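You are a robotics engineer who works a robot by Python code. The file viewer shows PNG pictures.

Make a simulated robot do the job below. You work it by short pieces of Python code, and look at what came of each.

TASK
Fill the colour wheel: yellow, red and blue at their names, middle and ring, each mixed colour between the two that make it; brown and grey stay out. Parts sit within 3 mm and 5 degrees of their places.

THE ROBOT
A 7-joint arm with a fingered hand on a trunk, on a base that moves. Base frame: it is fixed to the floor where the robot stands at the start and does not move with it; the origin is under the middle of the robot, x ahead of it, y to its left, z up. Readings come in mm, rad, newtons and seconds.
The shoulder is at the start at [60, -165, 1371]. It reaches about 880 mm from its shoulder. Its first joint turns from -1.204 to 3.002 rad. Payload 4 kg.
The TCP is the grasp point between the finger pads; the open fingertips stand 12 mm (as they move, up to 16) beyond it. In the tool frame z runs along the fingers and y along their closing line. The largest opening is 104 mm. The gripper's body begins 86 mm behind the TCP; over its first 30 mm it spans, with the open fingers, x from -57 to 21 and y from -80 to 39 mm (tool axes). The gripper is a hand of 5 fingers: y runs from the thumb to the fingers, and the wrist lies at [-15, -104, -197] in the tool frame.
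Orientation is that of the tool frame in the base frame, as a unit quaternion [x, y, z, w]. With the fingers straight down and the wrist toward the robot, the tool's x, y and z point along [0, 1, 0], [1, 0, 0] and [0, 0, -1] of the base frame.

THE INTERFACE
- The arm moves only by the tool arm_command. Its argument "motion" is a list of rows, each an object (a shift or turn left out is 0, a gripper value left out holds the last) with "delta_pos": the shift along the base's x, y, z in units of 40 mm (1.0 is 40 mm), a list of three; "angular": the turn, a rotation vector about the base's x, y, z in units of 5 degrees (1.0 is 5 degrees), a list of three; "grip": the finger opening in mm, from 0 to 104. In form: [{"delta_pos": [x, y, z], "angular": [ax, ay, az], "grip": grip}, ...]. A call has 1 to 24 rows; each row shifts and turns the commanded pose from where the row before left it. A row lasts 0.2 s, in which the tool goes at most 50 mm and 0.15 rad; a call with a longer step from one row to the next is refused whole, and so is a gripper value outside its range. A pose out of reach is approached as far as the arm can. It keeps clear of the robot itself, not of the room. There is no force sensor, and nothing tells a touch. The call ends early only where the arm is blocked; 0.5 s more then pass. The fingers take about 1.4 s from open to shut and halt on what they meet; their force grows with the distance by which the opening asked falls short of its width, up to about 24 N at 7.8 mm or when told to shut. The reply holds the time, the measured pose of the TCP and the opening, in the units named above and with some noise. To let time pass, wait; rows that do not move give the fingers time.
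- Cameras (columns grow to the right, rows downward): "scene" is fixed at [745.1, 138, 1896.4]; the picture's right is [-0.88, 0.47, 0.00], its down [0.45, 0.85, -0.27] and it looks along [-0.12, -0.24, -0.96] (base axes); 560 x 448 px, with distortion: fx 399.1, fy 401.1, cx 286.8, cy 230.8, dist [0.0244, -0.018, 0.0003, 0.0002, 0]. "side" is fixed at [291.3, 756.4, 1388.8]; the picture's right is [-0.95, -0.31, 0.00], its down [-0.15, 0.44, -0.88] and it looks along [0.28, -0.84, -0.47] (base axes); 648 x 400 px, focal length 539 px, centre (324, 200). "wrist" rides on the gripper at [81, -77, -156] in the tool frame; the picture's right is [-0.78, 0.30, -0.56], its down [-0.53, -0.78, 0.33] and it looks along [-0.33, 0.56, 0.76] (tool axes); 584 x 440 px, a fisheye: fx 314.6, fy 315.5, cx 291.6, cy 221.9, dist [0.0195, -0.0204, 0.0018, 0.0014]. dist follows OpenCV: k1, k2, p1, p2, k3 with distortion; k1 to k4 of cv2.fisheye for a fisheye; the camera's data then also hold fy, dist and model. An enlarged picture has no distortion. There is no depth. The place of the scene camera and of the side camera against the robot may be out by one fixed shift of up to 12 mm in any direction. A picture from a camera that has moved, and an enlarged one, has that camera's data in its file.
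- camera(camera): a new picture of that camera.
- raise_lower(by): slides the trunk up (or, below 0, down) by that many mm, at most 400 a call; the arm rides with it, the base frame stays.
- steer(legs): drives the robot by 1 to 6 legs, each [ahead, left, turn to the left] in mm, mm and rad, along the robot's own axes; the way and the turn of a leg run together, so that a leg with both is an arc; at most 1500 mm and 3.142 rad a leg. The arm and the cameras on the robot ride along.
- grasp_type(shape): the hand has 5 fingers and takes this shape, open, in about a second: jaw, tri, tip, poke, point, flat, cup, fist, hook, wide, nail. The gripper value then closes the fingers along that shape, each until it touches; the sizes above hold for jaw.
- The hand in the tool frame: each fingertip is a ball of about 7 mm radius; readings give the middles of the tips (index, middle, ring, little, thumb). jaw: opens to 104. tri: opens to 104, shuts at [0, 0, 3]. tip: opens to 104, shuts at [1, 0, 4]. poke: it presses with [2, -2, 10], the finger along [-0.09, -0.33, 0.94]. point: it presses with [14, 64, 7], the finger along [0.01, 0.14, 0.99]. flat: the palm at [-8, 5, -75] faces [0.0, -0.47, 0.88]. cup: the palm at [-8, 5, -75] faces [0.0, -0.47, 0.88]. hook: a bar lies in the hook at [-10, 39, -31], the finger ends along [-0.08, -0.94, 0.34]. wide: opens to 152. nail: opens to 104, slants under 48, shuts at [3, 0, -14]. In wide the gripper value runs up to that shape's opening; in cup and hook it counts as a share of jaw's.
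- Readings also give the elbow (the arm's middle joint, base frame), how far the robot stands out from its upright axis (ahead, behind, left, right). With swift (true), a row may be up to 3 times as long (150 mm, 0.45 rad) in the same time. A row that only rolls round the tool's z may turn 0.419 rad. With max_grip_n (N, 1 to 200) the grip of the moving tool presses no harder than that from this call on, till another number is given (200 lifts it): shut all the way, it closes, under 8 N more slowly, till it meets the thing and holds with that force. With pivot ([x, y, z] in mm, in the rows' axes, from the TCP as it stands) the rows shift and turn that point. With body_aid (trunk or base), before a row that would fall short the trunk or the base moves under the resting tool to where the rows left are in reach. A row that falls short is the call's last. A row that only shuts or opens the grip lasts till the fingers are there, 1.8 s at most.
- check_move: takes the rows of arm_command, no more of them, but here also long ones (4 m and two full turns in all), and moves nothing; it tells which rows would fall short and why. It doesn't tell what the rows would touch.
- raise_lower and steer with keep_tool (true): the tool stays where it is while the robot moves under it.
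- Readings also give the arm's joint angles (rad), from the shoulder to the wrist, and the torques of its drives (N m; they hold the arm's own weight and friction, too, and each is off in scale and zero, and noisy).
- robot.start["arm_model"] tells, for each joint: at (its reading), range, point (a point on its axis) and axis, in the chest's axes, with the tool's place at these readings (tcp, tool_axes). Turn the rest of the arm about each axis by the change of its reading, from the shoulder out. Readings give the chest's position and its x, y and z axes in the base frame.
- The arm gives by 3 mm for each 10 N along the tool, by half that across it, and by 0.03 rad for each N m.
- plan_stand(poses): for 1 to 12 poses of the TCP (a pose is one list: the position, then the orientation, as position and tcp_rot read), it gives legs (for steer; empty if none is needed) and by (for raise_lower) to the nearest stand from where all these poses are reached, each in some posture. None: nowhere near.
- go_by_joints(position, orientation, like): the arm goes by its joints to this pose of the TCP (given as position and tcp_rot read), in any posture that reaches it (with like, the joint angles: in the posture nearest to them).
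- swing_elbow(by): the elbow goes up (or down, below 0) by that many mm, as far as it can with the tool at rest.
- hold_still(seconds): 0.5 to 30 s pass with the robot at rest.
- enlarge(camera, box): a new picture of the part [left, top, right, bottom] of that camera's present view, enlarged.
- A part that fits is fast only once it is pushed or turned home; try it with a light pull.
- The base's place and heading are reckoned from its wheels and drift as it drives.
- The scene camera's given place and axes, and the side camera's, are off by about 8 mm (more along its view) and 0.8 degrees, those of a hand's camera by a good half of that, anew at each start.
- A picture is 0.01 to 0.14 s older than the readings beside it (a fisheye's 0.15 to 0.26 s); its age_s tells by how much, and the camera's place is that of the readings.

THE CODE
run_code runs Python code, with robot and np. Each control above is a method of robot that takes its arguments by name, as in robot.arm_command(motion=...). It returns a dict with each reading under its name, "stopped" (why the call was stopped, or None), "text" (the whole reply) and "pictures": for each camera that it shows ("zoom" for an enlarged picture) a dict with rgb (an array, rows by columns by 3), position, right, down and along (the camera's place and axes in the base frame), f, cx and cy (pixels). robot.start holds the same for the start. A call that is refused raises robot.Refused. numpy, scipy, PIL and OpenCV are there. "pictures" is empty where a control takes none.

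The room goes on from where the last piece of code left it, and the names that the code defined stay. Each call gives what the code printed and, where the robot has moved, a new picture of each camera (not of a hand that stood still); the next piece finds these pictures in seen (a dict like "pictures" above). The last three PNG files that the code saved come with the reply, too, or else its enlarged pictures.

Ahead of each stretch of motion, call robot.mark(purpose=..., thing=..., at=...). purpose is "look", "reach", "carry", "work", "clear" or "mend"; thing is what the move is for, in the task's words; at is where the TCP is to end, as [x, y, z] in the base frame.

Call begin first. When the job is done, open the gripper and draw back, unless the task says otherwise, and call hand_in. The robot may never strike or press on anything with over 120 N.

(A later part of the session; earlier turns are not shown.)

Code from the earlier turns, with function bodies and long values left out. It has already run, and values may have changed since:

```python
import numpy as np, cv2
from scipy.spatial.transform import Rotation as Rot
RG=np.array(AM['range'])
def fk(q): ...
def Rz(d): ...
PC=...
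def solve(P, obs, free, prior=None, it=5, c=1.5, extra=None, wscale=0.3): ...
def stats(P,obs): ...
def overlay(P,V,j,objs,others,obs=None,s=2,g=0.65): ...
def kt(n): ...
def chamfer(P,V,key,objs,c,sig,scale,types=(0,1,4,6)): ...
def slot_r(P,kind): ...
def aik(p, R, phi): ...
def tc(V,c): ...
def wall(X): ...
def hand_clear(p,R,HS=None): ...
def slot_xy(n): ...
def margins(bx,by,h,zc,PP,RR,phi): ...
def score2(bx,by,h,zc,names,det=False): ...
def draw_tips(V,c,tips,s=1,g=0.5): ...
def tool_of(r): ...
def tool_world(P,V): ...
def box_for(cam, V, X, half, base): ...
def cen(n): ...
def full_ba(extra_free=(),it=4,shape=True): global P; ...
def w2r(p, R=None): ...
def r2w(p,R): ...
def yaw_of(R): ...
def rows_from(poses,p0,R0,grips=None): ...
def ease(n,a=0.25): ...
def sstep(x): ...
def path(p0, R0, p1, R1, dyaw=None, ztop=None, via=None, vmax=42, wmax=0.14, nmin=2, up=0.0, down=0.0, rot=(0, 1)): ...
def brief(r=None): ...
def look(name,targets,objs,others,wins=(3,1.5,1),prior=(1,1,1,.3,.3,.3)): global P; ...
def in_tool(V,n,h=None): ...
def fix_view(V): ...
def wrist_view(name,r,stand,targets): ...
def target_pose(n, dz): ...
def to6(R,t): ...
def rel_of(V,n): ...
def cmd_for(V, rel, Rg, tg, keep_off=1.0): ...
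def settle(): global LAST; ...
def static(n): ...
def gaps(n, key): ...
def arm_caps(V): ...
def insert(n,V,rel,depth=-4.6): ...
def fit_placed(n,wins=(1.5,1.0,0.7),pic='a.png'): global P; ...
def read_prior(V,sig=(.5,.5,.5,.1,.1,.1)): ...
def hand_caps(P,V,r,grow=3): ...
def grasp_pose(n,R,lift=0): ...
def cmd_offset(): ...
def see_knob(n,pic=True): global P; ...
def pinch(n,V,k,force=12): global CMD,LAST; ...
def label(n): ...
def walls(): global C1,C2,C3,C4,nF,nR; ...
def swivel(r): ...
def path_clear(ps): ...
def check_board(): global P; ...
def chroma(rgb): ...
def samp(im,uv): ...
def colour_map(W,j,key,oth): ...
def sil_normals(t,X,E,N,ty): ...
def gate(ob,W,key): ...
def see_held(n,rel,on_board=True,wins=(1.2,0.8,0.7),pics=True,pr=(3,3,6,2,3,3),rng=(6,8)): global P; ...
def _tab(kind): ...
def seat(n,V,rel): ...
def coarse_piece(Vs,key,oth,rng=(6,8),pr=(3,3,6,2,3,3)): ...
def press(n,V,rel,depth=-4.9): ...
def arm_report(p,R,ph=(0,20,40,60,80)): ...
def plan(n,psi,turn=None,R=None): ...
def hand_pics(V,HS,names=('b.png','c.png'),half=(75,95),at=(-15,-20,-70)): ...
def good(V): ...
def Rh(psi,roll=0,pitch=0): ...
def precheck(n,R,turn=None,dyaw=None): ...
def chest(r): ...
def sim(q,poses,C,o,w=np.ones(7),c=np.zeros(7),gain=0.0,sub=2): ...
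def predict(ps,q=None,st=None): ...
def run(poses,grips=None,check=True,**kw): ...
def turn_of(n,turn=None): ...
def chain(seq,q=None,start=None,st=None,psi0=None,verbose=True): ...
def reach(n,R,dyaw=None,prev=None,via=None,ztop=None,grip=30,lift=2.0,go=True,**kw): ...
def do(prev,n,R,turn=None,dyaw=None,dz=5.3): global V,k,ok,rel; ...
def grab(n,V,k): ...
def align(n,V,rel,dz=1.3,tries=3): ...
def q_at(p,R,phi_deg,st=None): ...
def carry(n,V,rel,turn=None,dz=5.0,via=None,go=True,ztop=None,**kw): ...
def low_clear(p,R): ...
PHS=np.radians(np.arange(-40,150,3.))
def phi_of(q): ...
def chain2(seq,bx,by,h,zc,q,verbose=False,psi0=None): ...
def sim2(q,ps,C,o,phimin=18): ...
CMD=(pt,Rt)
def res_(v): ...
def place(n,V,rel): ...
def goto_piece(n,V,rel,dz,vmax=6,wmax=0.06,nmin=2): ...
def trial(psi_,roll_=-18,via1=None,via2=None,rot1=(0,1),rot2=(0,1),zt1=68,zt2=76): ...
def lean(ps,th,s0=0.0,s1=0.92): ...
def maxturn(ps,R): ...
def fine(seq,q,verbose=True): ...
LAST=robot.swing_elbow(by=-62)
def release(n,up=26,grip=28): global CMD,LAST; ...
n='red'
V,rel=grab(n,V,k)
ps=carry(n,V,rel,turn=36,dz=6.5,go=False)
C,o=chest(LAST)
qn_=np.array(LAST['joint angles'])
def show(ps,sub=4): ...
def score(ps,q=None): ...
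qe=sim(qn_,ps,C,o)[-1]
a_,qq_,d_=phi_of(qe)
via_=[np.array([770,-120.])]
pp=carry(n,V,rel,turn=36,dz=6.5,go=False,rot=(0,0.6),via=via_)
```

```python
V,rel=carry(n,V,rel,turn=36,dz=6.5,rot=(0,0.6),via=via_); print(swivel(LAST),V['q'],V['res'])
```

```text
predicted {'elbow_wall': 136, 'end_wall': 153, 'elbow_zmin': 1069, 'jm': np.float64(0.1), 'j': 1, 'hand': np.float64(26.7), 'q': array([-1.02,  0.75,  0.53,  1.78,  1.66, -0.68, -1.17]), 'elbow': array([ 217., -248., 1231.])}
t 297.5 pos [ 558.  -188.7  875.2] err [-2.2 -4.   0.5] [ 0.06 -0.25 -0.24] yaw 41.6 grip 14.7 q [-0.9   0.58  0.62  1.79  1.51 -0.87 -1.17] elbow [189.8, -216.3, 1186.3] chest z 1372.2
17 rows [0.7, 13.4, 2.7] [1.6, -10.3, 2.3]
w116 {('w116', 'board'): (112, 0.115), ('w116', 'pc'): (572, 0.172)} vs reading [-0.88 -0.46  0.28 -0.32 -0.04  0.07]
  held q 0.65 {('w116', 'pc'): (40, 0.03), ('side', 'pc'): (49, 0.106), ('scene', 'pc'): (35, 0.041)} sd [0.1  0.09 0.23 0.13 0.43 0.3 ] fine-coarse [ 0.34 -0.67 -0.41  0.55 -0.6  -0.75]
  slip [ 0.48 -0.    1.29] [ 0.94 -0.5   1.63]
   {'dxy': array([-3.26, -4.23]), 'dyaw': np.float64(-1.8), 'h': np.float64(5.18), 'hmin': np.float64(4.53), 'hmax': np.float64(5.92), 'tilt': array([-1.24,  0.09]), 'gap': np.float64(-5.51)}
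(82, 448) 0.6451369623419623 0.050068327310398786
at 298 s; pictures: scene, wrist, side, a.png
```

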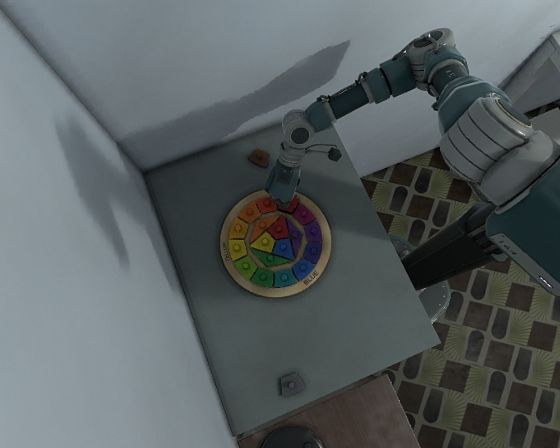

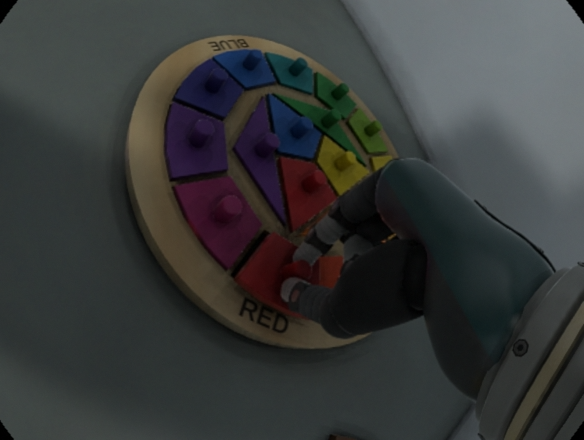

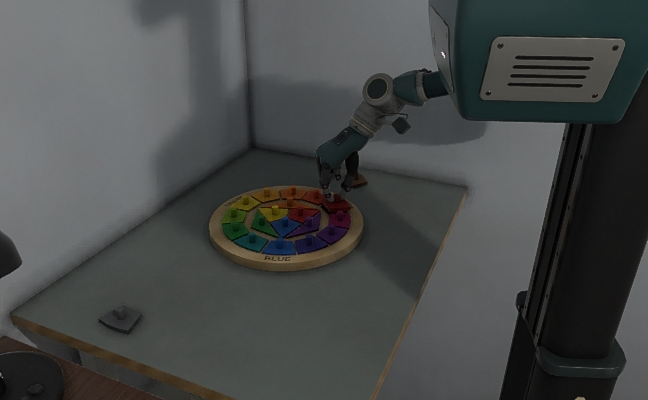

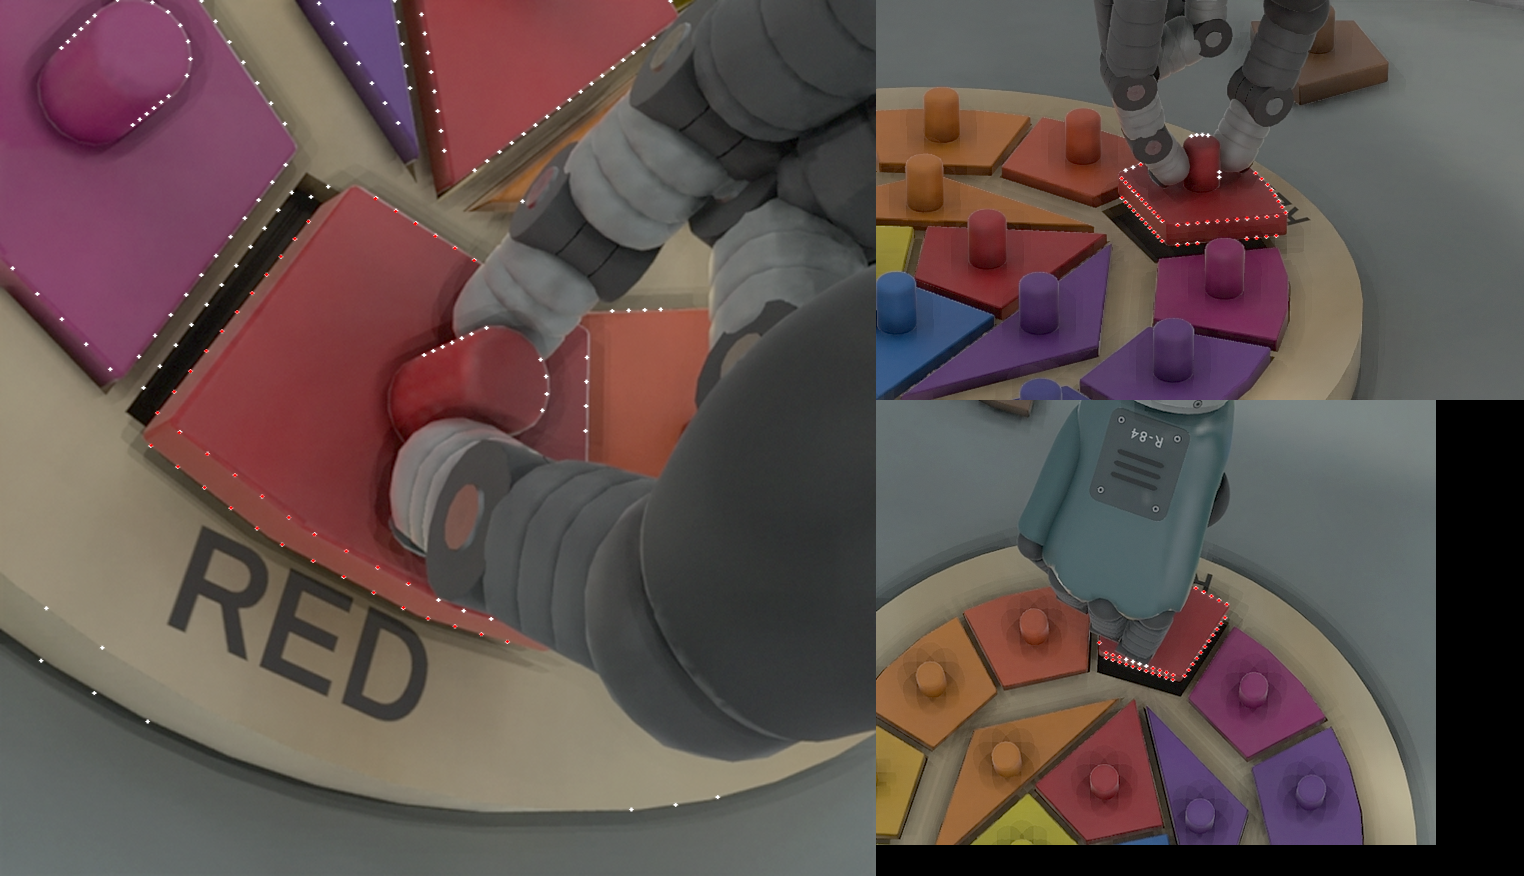

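```python
V,rel,ok=place(n,V,rel); print(ok,swivel(LAST))
```

```text
w117 {('w117', 'board'): (108, 0.111), ('w117', 'pc'): (529, 0.174)} vs reading [-0.02 -0.35  0.18 -0.26 -0.07  0.02]
  held q 0.64 {('w117', 'pc'): (25, 0.029), ('side', 'pc'): (37, 0.129), ('scene', 'pc'): (28, 0.12)} sd [0.12 0.11 0.35 0.15 0.47 0.37] fine-coarse [-0.16  0.6  -0.04  0.71 -0.76 -0.09]
  slip [-0.04  0.21 -0.34] [-1.16 -0.25  0.06]
   {'dxy': array([1.01, 2.82]), 'dyaw': np.float64(-0.06), 'h': np.float64(0.57), 'hmin': np.float64(0.07), 'hmax': np.float64(1.11), 'tilt': array([ 0.66, -1.  ]), 'gap': np.float64(-2.06)}
w118 {('w118', 'board'): (107, 0.125), ('w118', 'pc'): (533, 0.17)} vs reading [ 0.21 -0.36  0.42 -0.34 -0.06 -0.07]
  held q 0.68 {('w118', 'pc'): (41, 0.049), ('side', 'pc'): (33, 0.099), ('scene', 'pc'): (28, 0.087)} sd [0.11 0.09 0.25 0.15 0.47 0.34] fine-coarse [ 0.56 -0.16  0.46  0.35 -0.57  0.37]
  slip [-0.07 -0.04  0.41] [ 0.39  0.53 -0.15]
   {'dxy': array([0.35, 0.98]), 'dyaw': np.float64(0.56), 'h': np.float64(0.55), 'hmin': np.float64(0.08), 'hmax': np.float64(1.1), 'tilt': array([0.1, 0.9]), 'gap': np.float64(-0.47)}
w119 {('w119', 'board'): (97, 0.135), ('w119', 'pc'): (536, 0.162)} vs reading [ 0.19  0.52 -0.73 -0.22 -0.06  0.1 ]
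  held q 0.58 {('w119', 'pc'): (40, 0.024), ('side', 'pc'): (39, 0.086), ('scene', 'pc'): (36, 0.067)} sd [0.1  0.09 0.23 0.13 0.45 0.33] fine-coarse [ 0.54 -0.52  0.22  0.94 -0.71 -1.15]
  slip [ 0.1  -0.19 -0.02] [ 0.58 -0.15  0.1 ]
   {'dxy': array([-0.11, -0.06]), 'dyaw': np.float64(-0.04), 'h': np.float64(0.94), 'hmin': np.float64(0.8), 'hmax': np.float64(1.09), 'tilt': array([-0.27,  0.09]), 'gap': np.float64(0.54)}
t 303.8 pos [ 562.5 -184.3  866.6] err [ 0.3  0.2 -0.1] [-0.03 -0.11  0.18] yaw 43.3 grip 14.7 q [-0.87  0.6   0.59  1.76  1.53 -0.88 -1.21] elbow [201.1, -213.4, 1182.0] chest z 1372.2
w120 {('w120', 'board'): (109, 0.129), ('w120', 'pc'): (532, 0.163)} vs reading [-1.74 -0.23  0.18 -0.21 -0.05  0.07]
  held q 1.00 {('w120', 'pc'): (14, 0.067), ('side', 'pc'): (25, 0.062), ('scene', 'pc'): (7, 0.072)} sd [0.37 0.37 0.53 0.19 0.61 0.48] fine-coarse [ 0.57 -0.51  0.38 -0.04  0.15  0.04]
  slip [-0.77  0.06  0.04] [-0.07  0.14 -0.37]
   {'dxy': array([0.81, 0.19]), 'dyaw': np.float64(0.31), 'h': np.float64(-3.59), 'hmin': np.float64(-3.66), 'hmax': np.float64(-3.52), 'tilt': array([-0.11,  0.14]), 'gap': np.float64(-0.15)}
t 304.8 pos [ 559.5 -185.1  865. ] err [-1.9 -0.4 -0.4] [-0.03 -0.11  0.18] yaw 43.3 grip 14.8 q [-0.87  0.59  0.59  1.75  1.53 -0.88 -1.22] elbow [196.8, -214.2, 1183.6] chest z 1372.2
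w121 {('w121', 'board'): (97, 0.151), ('w121', 'pc'): (531, 0.17)} vs reading [ 0.11 -0.1   0.57 -0.18 -0.04  0.06]
  held q 1.00 {('w121', 'pc'): (22, 0.057), ('side', 'pc'): (25, 0.073), ('scene', 'pc'): (14, 0.04)} sd [0.13 0.16 0.42 0.15 0.45 0.34] fine-coarse [ 0.03  0.11 -0.1   0.1   0.37  0.03]
  slip [ 0.06  0.1  -0.1 ] [-0.23  0.29  0.1 ]
   {'dxy': array([-0.31, -0.36]), 'dyaw': np.float64(0.2), 'h': np.float64(-4.7), 'hmin': np.float64(-4.91), 'hmax': np.float64(-4.54), 'tilt': array([0.3 , 0.18]), 'gap': np.float64(0.11)}
seated True
True (82, 458)
at 305 s; pictures: scene, wrist, side, a.png
```

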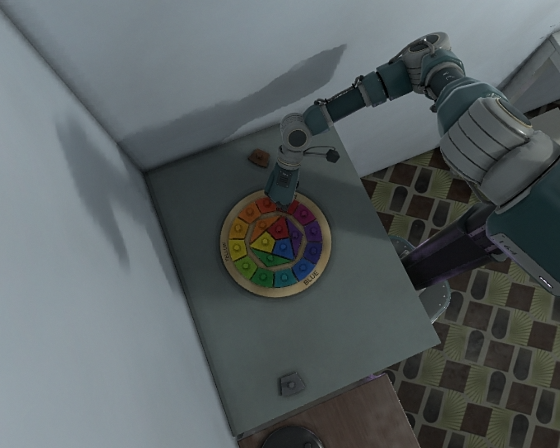

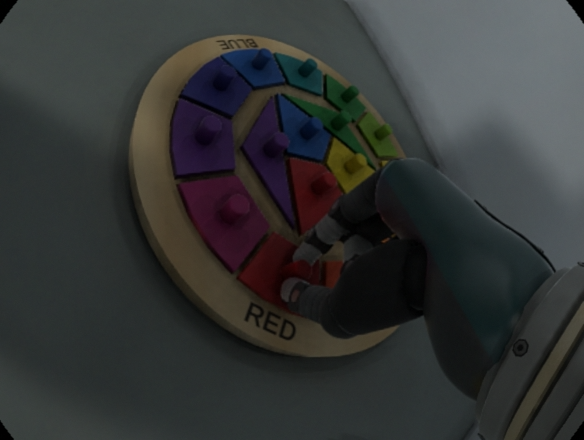

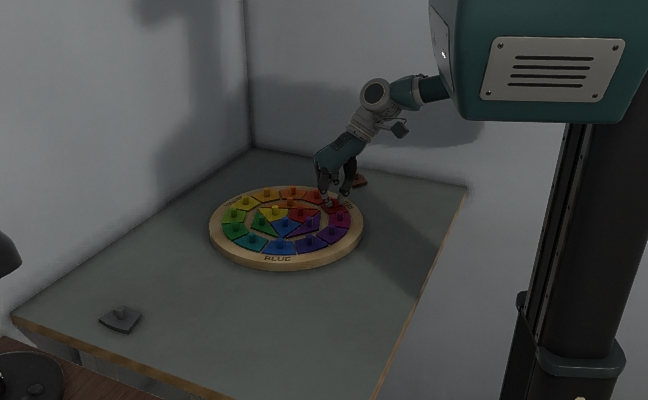

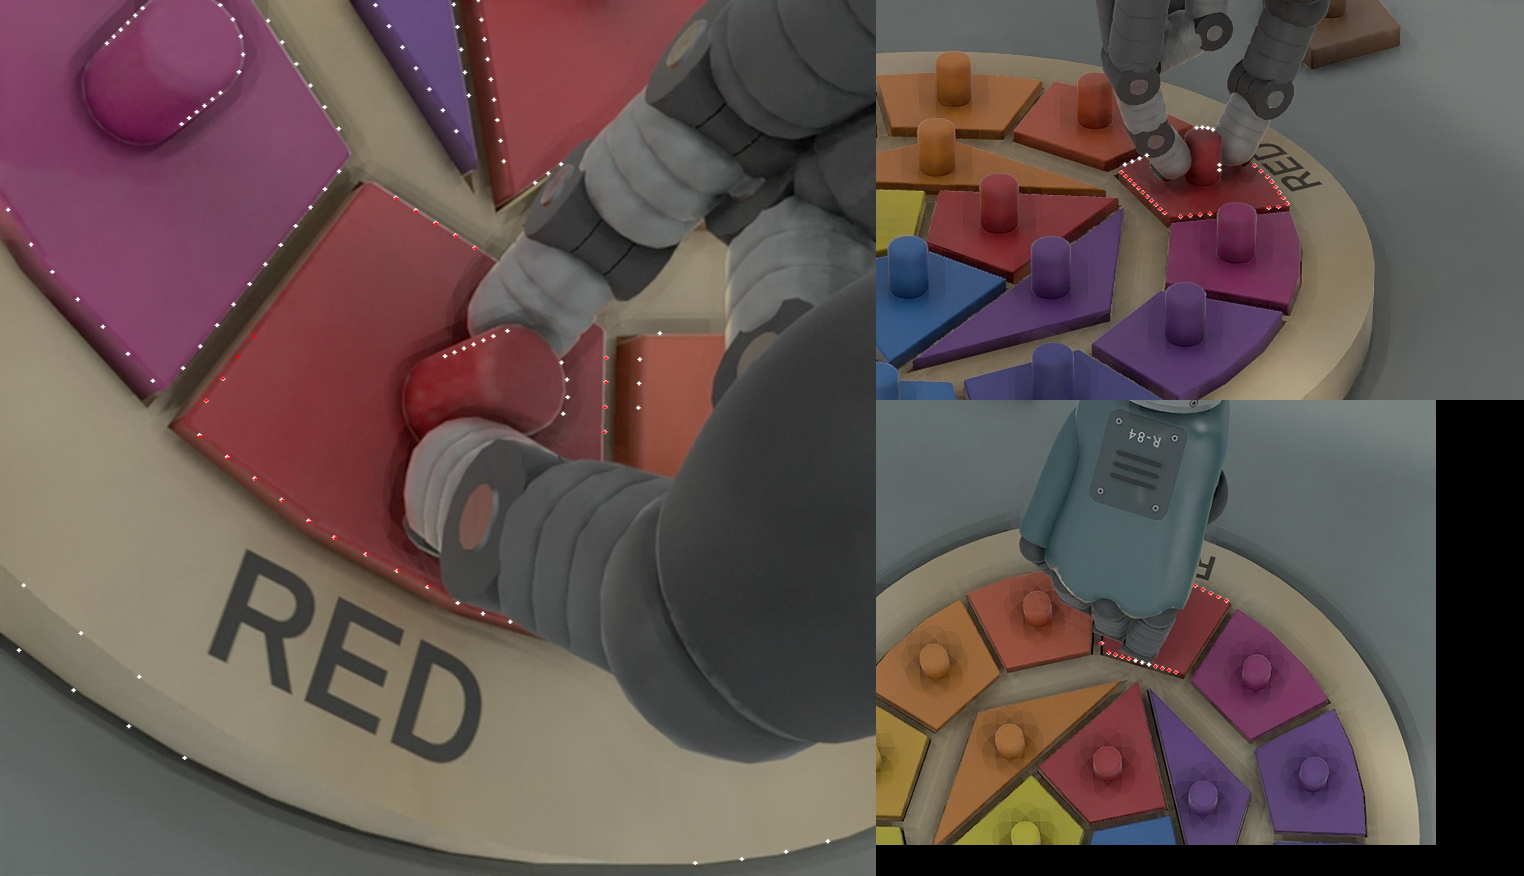

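```python
C,o=chest(LAST); qn_=np.array(LAST['joint angles'])
def back(d,rollv=0,dy=0):
    p0_=CMD[0]; R0_=CMD[1]; out=[(p0_+[0,0,10],R0_),(p0_+[0,0,28],R0_)]
    R1_=Rz(dy)@R0_; rvv=Rot.from_matrix(R1_@R0_.T).as_rotvec()
    for s in (0.22,0.5,0.78,1.0):
        out.append((p0_+[0,0,28]+np.array([d[0]*s**1.5,d[1]*s**1.5,d[2]*s]),Rot.from_rotvec(rvv*s).as_matrix()@R0_))
    return out
for d_,dy_ in (((0,0,90),0),((0,-40,90),0),((0,0,90),20),((-10,-40,90),25)):
    pp=back(d_,dy=dy_); print(d_,dy_,score(pp))
print([k_ for k_ in LAST.keys()]); print(LAST['text'][-700:])
```

```text
(0, 0, 90) 0 {'rows': 6, 'ew': 164, 'jm': np.float64(0.09), 'j': 1, 'j6': np.float64(0.9), 'phi': 80, 'hand': 110.7, 'turn': np.float64(0.0)}
(0, -40, 90) 0 {'rows': 6, 'ew': 160, 'jm': np.float64(0.1), 'j': 1, 'j6': np.float64(0.9), 'phi': 80, 'hand': 71.0, 'turn': np.float64(0.0)}
(0, 0, 90) 20 {'rows': 6, 'ew': 148, 'jm': np.float64(0.13), 'j': 1, 'j6': np.float64(0.9), 'phi': 83, 'hand': 96.2, 'turn': np.float64(0.098)}
(-10, -40, 90) 25 {'rows': 6, 'ew': 143, 'jm': np.float64(0.13), 'j': 1, 'j6': np.float64(0.9), 'phi': 83, 'hand': 53.7, 'turn': np.float64(0.122)}
['stopped', 'text', 'time', 'position', 'tcp_rot', 'gripper_width', 'shape', 'fingertips', 'joint angles', 'joint torques', 'elbow', 'trunk travel left (down, up)', 'robot x, y, heading', 'stands out', 'chest position', 'chest axes', 'pictures']
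time: 304.8
position: [559.5, -185.1, 865.0]
tcp_rot: [0.396, 0.918, 0.007, 0.003]
gripper_width: 14.8
shape: tip
fingertips: [[0.7, 13.4, 2.7], [-9.8, -3.0, -58.0], [-24.8, -3.5, -65.0], [-37.5, -6.0, -70.3], [1.6, -10.3, 2.3]]
joint angles: [-0.871, 0.592, 0.588, 1.752, 1.529, -0.885, -1.216]
joint torques: [-4.15, 7.36, 3.86, 4.08, 0.4, 0.2, -0.03]
elbow: [196.8, -214.2, 1183.6]
trunk travel left (down, up): [-866.0, 44.0]
robot x, y, heading: [244.5, 172.3, 0.262]
stands out: [268.0, 240.0, 240.0, 554.0]
chest position: [240.7, 169.7, 1372.2]
chest axes: [[0.9666, 0.2563, 0.0005], [-0.2563, 0.9666, 0.0036], [0.0004, -0.0036, 1.0]]
at 305 s; pictures: none, as the robot has not moved
```

```python
pp=back((-10,-35,90)); print(predict(pp))
robot.mark(purpose='clear',thing=label('red'),at=pp[-1][0].round(1).tolist())
rows=rows_from(pp,*CMD)
for r_,g_ in zip(rows,(30,30,40,50,60,60)): r_['grip']=g_
LAST=robot.arm_command(motion=[{'grip':30}]+rows); CMD=pp[-1]; print(LAST['stopped']); settle(); brief()
check_board()
names_=[m for m in PC if m not in('brown','grey')]
print(len(names_))
import io,contextlib
for m in names_: fit_placed(m)
```

```text
{'elbow_wall': 164, 'end_wall': 164, 'elbow_zmin': 1185, 'jm': np.float64(0.08), 'j': 1, 'hand': np.float64(75.0), 'q': array([-1.07,  0.63,  0.93,  1.92,  1.67, -1.07, -1.11]), 'elbow': array([ 180., -233., 1235.])}
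None
t 308.0 pos [ 548.5 -219.7  985. ] err [-2.9  0.   1.6] [-0.03 -0.11  0.18] yaw 43.3 grip 58.2 q [-0.9   0.51  0.98  1.94  1.54 -1.27 -1.1 ] elbow [177.8, -201.2, 1184.2] chest z 1372.2
board moved [0.02 0.01 0.14] [0.07 0.08 0.08]
18
placed yellow {('side', 'pc'): (59, 0.159), ('scene', 'pc'): (45, 0.119)} {'dxy': array([ 0.29, -0.69]), 'dyaw': np.float64(-0.29), 'h': np.float64(-4.13), 'hmin': np.float64(-4.42), 'hmax': np.float64(-3.8), 'tilt': array([0.13, 0.75]), 'gap': np.float64(0.11)} [0.12 0.16 0.4  0.15 0.34 0.33]
placed yellow-green {('side', 'pc'): (60, 0.101), ('scene', 'pc'): (34, 0.075)} {'dxy': array([ 0.1 , -0.12]), 'dyaw': np.float64(-0.76), 'h': np.float64(-4.05), 'hmin': np.float64(-4.57), 'hmax': np.float64(-3.53), 'tilt': array([0.2 , 1.01]), 'gap': np.float64(0.24)} [0.13 0.17 0.36 0.16 0.33 0.42]
placed green {('side', 'pc'): (59, 0.098), ('scene', 'pc'): (30, 0.032)} {'dxy': array([ 1.29, -0.27]), 'dyaw': np.float64(-0.04), 'h': np.float64(-4.14), 'hmin': np.float64(-4.47), 'hmax': np.float64(-3.84), 'tilt': array([ 0.32, -0.6 ]), 'gap': np.float64(-0.23)} [0.14 0.16 0.43 0.16 0.35 0.37]
placed blue-green {('side', 'pc'): (64, 0.073), ('scene', 'pc'): (40, 0.125)} {'dxy': array([ 0.19, -0.68]), 'dyaw': np.float64(0.36), 'h': np.float64(-4.23), 'hmin': np.float64(-4.44), 'hmax': np.float64(-3.95), 'tilt': array([ 0.01, -0.48]), 'gap': np.float64(-0.07)} [0.12 0.16 0.42 0.14 0.31 0.31]
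placed blue {('side', 'pc'): (63, 0.058), ('scene', 'pc'): (29, 0.073)} {'dxy': array([-0.36, -0.12]), 'dyaw': np.float64(0.29), 'h': np.float64(-4.8), 'hmin': np.float64(-4.92), 'hmax': np.float64(-4.68), 'tilt': array([-0.13, -0.17]), 'gap': np.float64(0.18)} [0.12 0.19 0.44 0.17 0.33 0.36]
placed blue-violet {('side', 'pc'): (53, 0.054), ('scene', 'pc'): (29, 0.127)} {'dxy': array([0.28, 0.27]), 'dyaw': np.float64(-0.19), 'h': np.float64(-4.21), 'hmin': np.float64(-4.46), 'hmax': np.float64(-3.93), 'tilt': array([-0.31,  0.39]), 'gap': np.float64(0.22)} [0.14 0.19 0.59 0.16 0.33 0.37]
placed violet {('side', 'pc'): (65, 0.064), ('scene', 'pc'): (45, 0.144)} {'dxy': array([0.11, 0.31]), 'dyaw': np.float64(-0.32), 'h': np.float64(-3.98), 'hmin': np.float64(-4.17), 'hmax': np.float64(-3.81), 'tilt': array([0.18, 0.39]), 'gap': np.float64(0.22)} [0.11 0.16 0.35 0.14 0.28 0.32]
placed red-violet {('side', 'pc'): (49, 0.118), ('scene', 'pc'): (56, 0.12)} {'dxy': array([ 0.29, -0.06]), 'dyaw': np.float64(0.28), 'h': np.float64(-4.14), 'hmin': np.float64(-4.57), 'hmax': np.float64(-3.7), 'tilt': array([ 0.53, -0.71]), 'gap': np.float64(0.3)} [0.11 0.16 0.36 0.16 0.4  0.48]
placed red {('side', 'pc'): (58, 0.104), ('scene', 'pc'): (45, 0.117)} {'dxy': array([-0.27, -0.37]), 'dyaw': np.float64(0.17), 'h': np.float64(-4.62), 'hmin': np.float64(-4.87), 'hmax': np.float64(-4.34), 'tilt': array([ 0.5 , -0.41]), 'gap': np.float64(0.15)} [0.12 0.22 0.41 0.18 0.36 0.34]
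placed red-orange {('side', 'pc'): (63, 0.109), ('scene', 'pc'): (34, 0.06)} {'dxy': array([0.13, 0.03]), 'dyaw': np.float64(-0.9), 'h': np.float64(-4.23), 'hmin': np.float64(-4.47), 'hmax': np.float64(-3.98), 'tilt': array([ 0.54, -0.  ]), 'gap': np.float64(0.28)} [0.15 0.18 0.44 0.16 0.3  0.3 ]
placed orange {('side', 'pc'): (48, 0.084), ('scene', 'pc'): (45, 0.121)} {'dxy': array([-0.97,  0.34]), 'dyaw': np.float64(-0.62), 'h': np.float64(-4.2), 'hmin': np.float64(-4.43), 'hmax': np.float64(-3.97), 'tilt': array([0.29, 0.31]), 'gap': np.float64(-0.56)} [0.14 0.17 0.48 0.15 0.36 0.4 ]
placed yellow-orange {('side', 'pc'): (65, 0.117), ('scene', 'pc'): (45, 0.081)} {'dxy': array([-0.  , -0.74]), 'dyaw': np.float64(0.39), 'h': np.float64(-4.16), 'hmin': np.float64(-4.51), 'hmax': np.float64(-3.88), 'tilt': array([ 0.55, -0.12]), 'gap': np.float64(-0.12)} [0.11 0.17 0.39 0.15 0.33 0.32]
placed yellow kite {('side', 'pc'): (54, 0.142), ('scene', 'pc'): (37, 0.089)} {'dxy': array([-0.6 ,  0.28]), 'dyaw': np.float64(0.24), 'h': np.float64(-4.02), 'hmin': np.float64(-4.29), 'hmax': np.float64(-3.77), 'tilt': array([ 0.3 , -0.41]), 'gap': np.float64(-0.06)} [0.15 0.16 0.38 0.15 0.34 0.42]
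placed blue kite {('side', 'pc'): (73, 0.125), ('scene', 'pc'): (47, 0.072)} {'dxy': array([-0.4 , -0.26]), 'dyaw': np.float64(-1.17), 'h': np.float64(-3.8), 'hmin': np.float64(-3.85), 'hmax': np.float64(-3.72), 'tilt': array([ 0.12, -0.04]), 'gap': np.float64(-0.13)} [0.12 0.14 0.29 0.13 0.27 0.32]
placed red kite {('side', 'pc'): (65, 0.172), ('scene', 'pc'): (55, 0.112)} {'dxy': array([-0.4, -0.1]), 'dyaw': np.float64(-0.99), 'h': np.float64(-3.9), 'hmin': np.float64(-4.17), 'hmax': np.float64(-3.65), 'tilt': array([0.32, 0.35]), 'gap': np.float64(-0.37)} [0.11 0.14 0.33 0.14 0.28 0.39]
placed green tri {('side', 'pc'): (77, 0.09), ('scene', 'pc'): (38, 0.079)} {'dxy': array([-0.93,  0.49]), 'dyaw': np.float64(-0.26), 'h': np.float64(-3.95), 'hmin': np.float64(-4.66), 'hmax': np.float64(-3.49), 'tilt': array([ 0.84, -0.05]), 'gap': np.float64(0.06)} [0.16 0.26 0.16 0.21 0.38 0.38]
placed violet tri {('side', 'pc'): (61, 0.076), ('scene', 'pc'): (26, 0.032)} {'dxy': array([-0.29, -0.14]), 'dyaw': np.float64(-0.2), 'h': np.float64(-3.97), 'hmin': np.float64(-4.0), 'hmax': np.float64(-3.95), 'tilt': array([0.01, 0.07]), 'gap': np.float64(0.13)} [0.15 0.35 0.26 0.22 0.29 0.44]
placed orange tri {('side', 'pc'): (75, 0.122), ('scene', 'pc'): (74, 0.231)} {'dxy': array([-0.54, -0.07]), 'dyaw': np.float64(-0.0), 'h': np.float64(-4.26), 'hmin': np.float64(-4.66), 'hmax': np.float64(-3.99), 'tilt': array([0.97, 0.19]), 'gap': np.float64(0.44)} [0.13 0.13 0.23 0.11 0.41 0.22]
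at 308 s; pictures: scene, wrist, side, a.png
```

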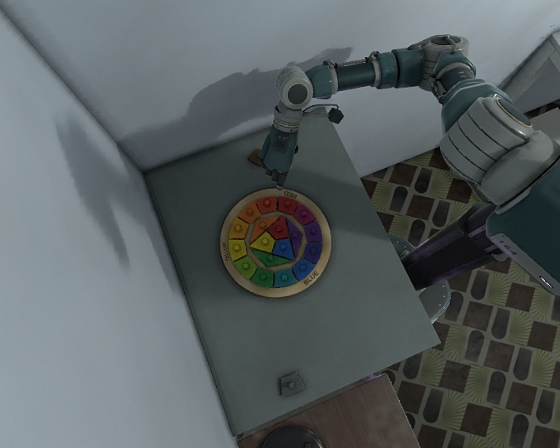

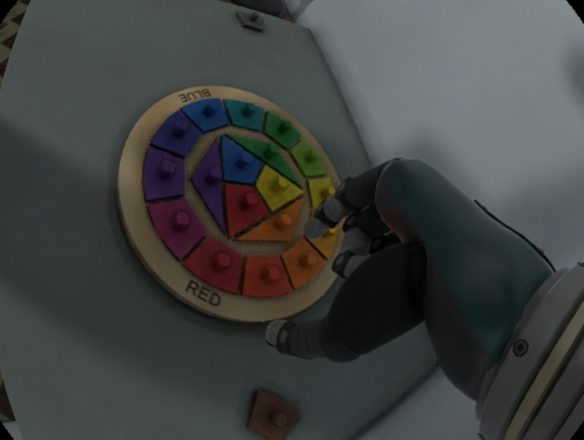

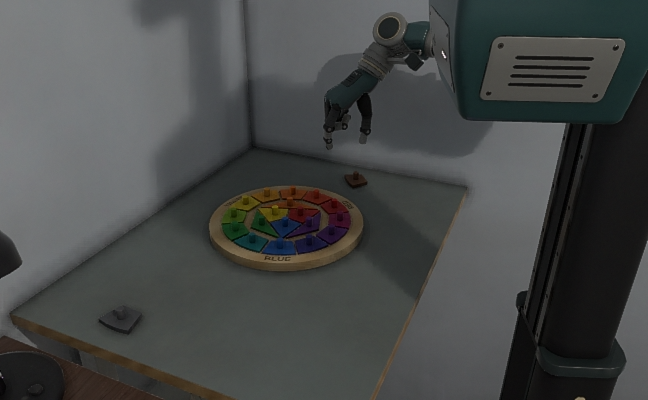

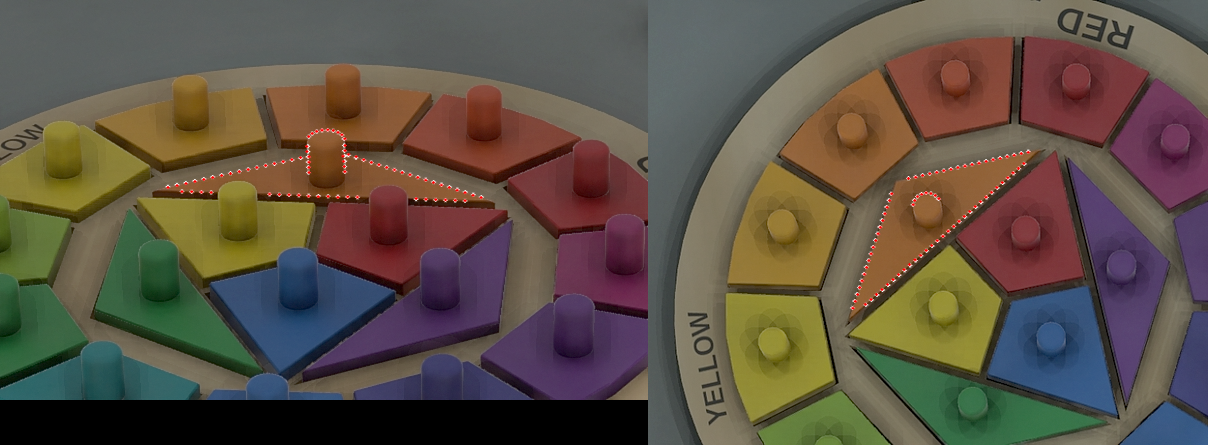

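```python
z1=robot.enlarge(camera='scene',box=[201,182,351,302])['pictures']['zoom']['rgb']
z2=robot.enlarge(camera='side',box=[196,172,378,284])['pictures']['zoom']['rgb']
from PIL import Image
def br(i): return (255*(np.clip(i/255*1.35,0,1))**0.85).astype(np.uint8)
Image.fromarray(br(z1)).resize((z1.shape[1]*2,z1.shape[0]*2),Image.LANCZOS).save('f1.png')
Image.fromarray(br(z2)).resize((z2.shape[1]*2,z2.shape[0]*2),Image.LANCZOS).save('f2.png')
s0=robot.start['pictures']; 
top=np.hstack([s0['scene']['rgb'],seen['scene']['rgb']]); bot=np.hstack([s0['side']['rgb'],seen['side']['rgb']])
Image.fromarray(np.vstack([np.pad(top,((0,0),(0,bot.shape[1]-top.shape[1]),(0,0))),bot])).save('f3.png')
```

```text
at 308 s; pictures: f1.png, f2.png, f3.png
```

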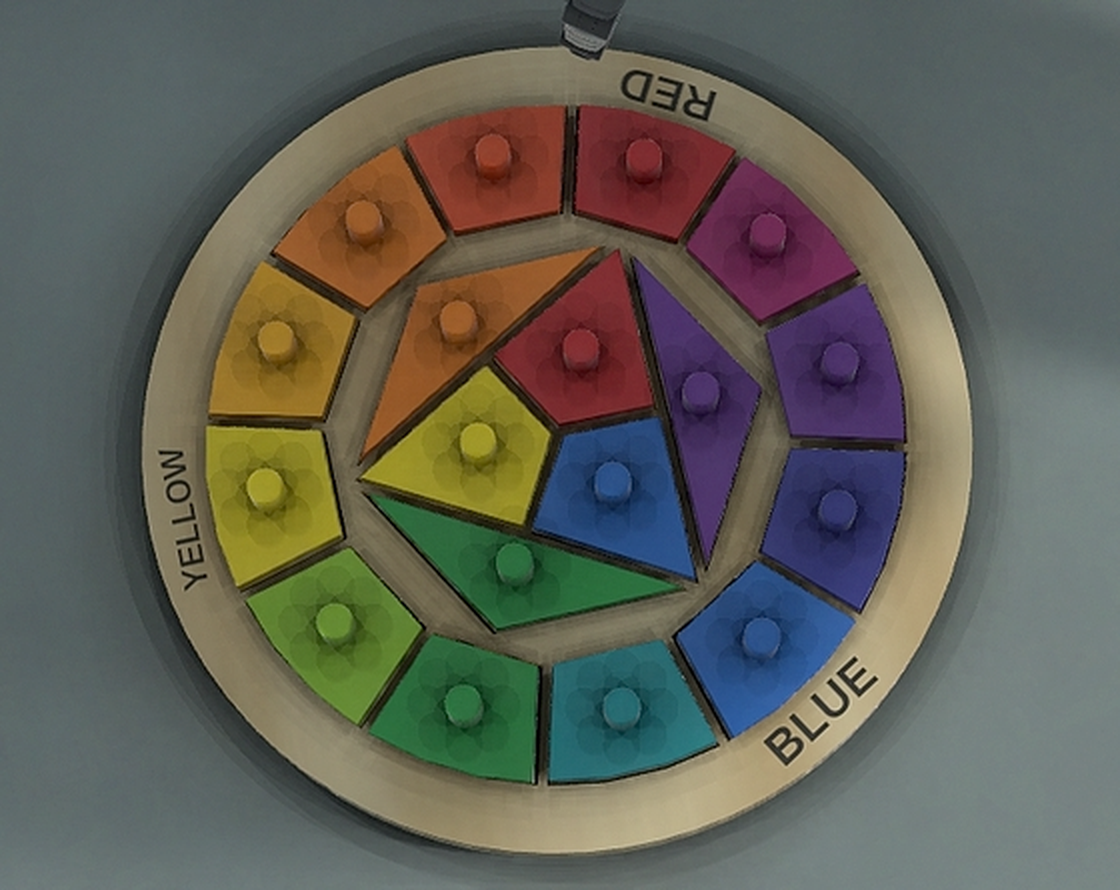

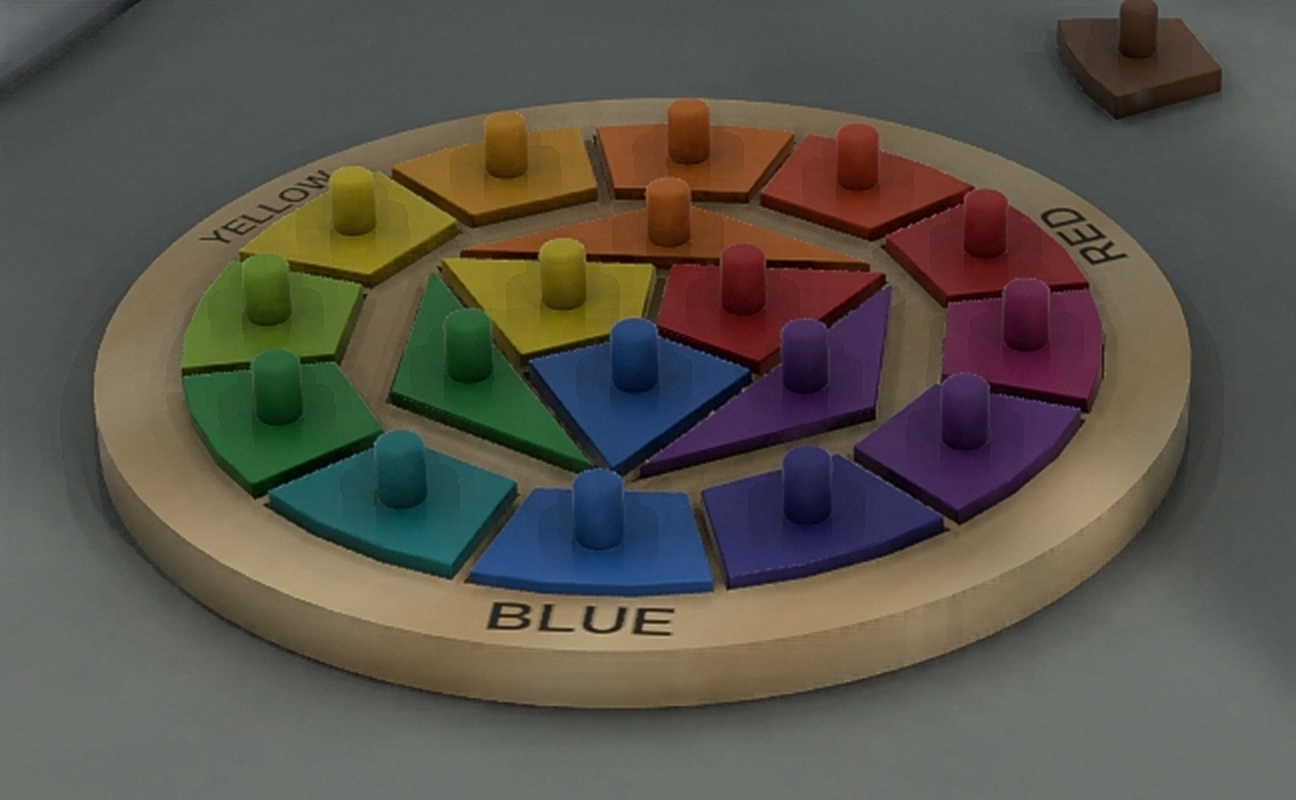

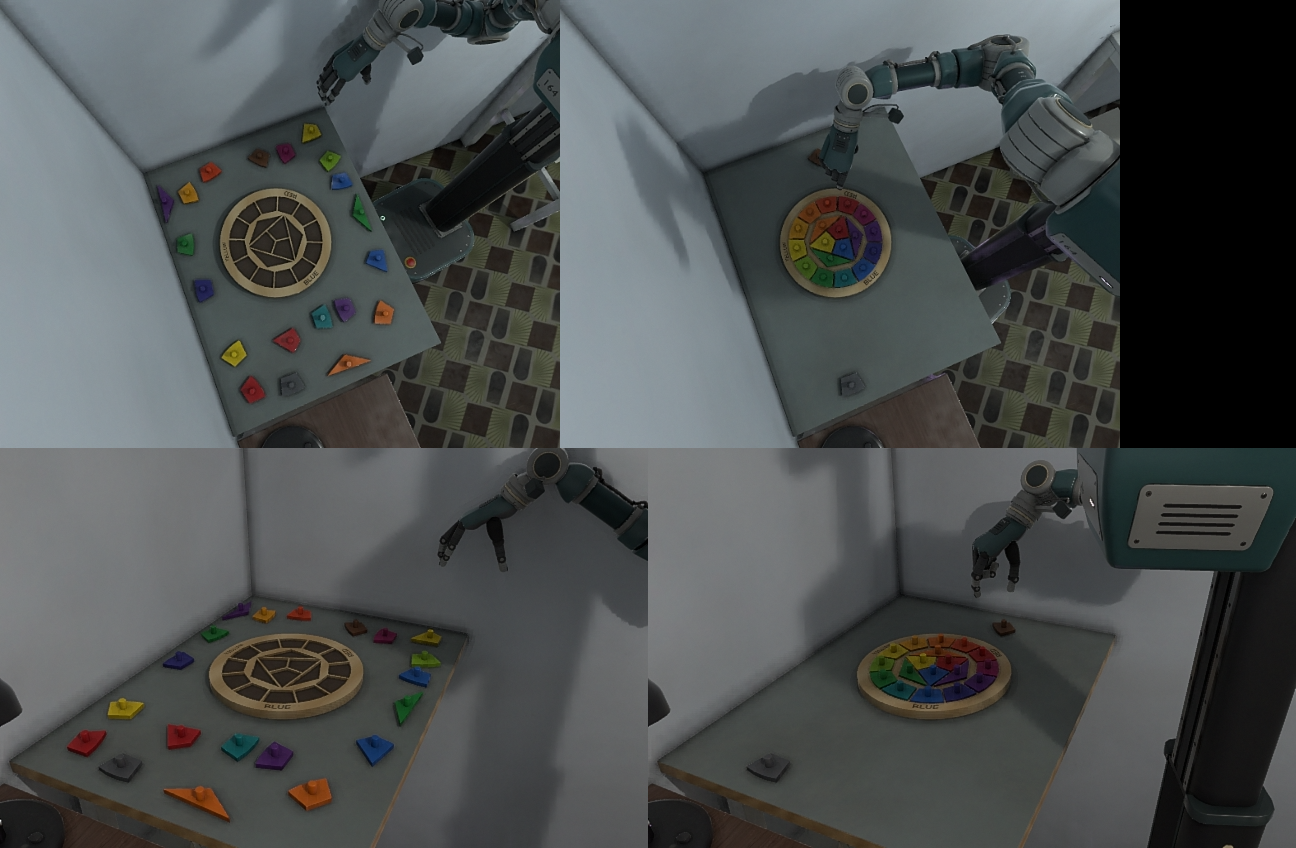

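Request:
hand_in()

```text
Handed in.
```

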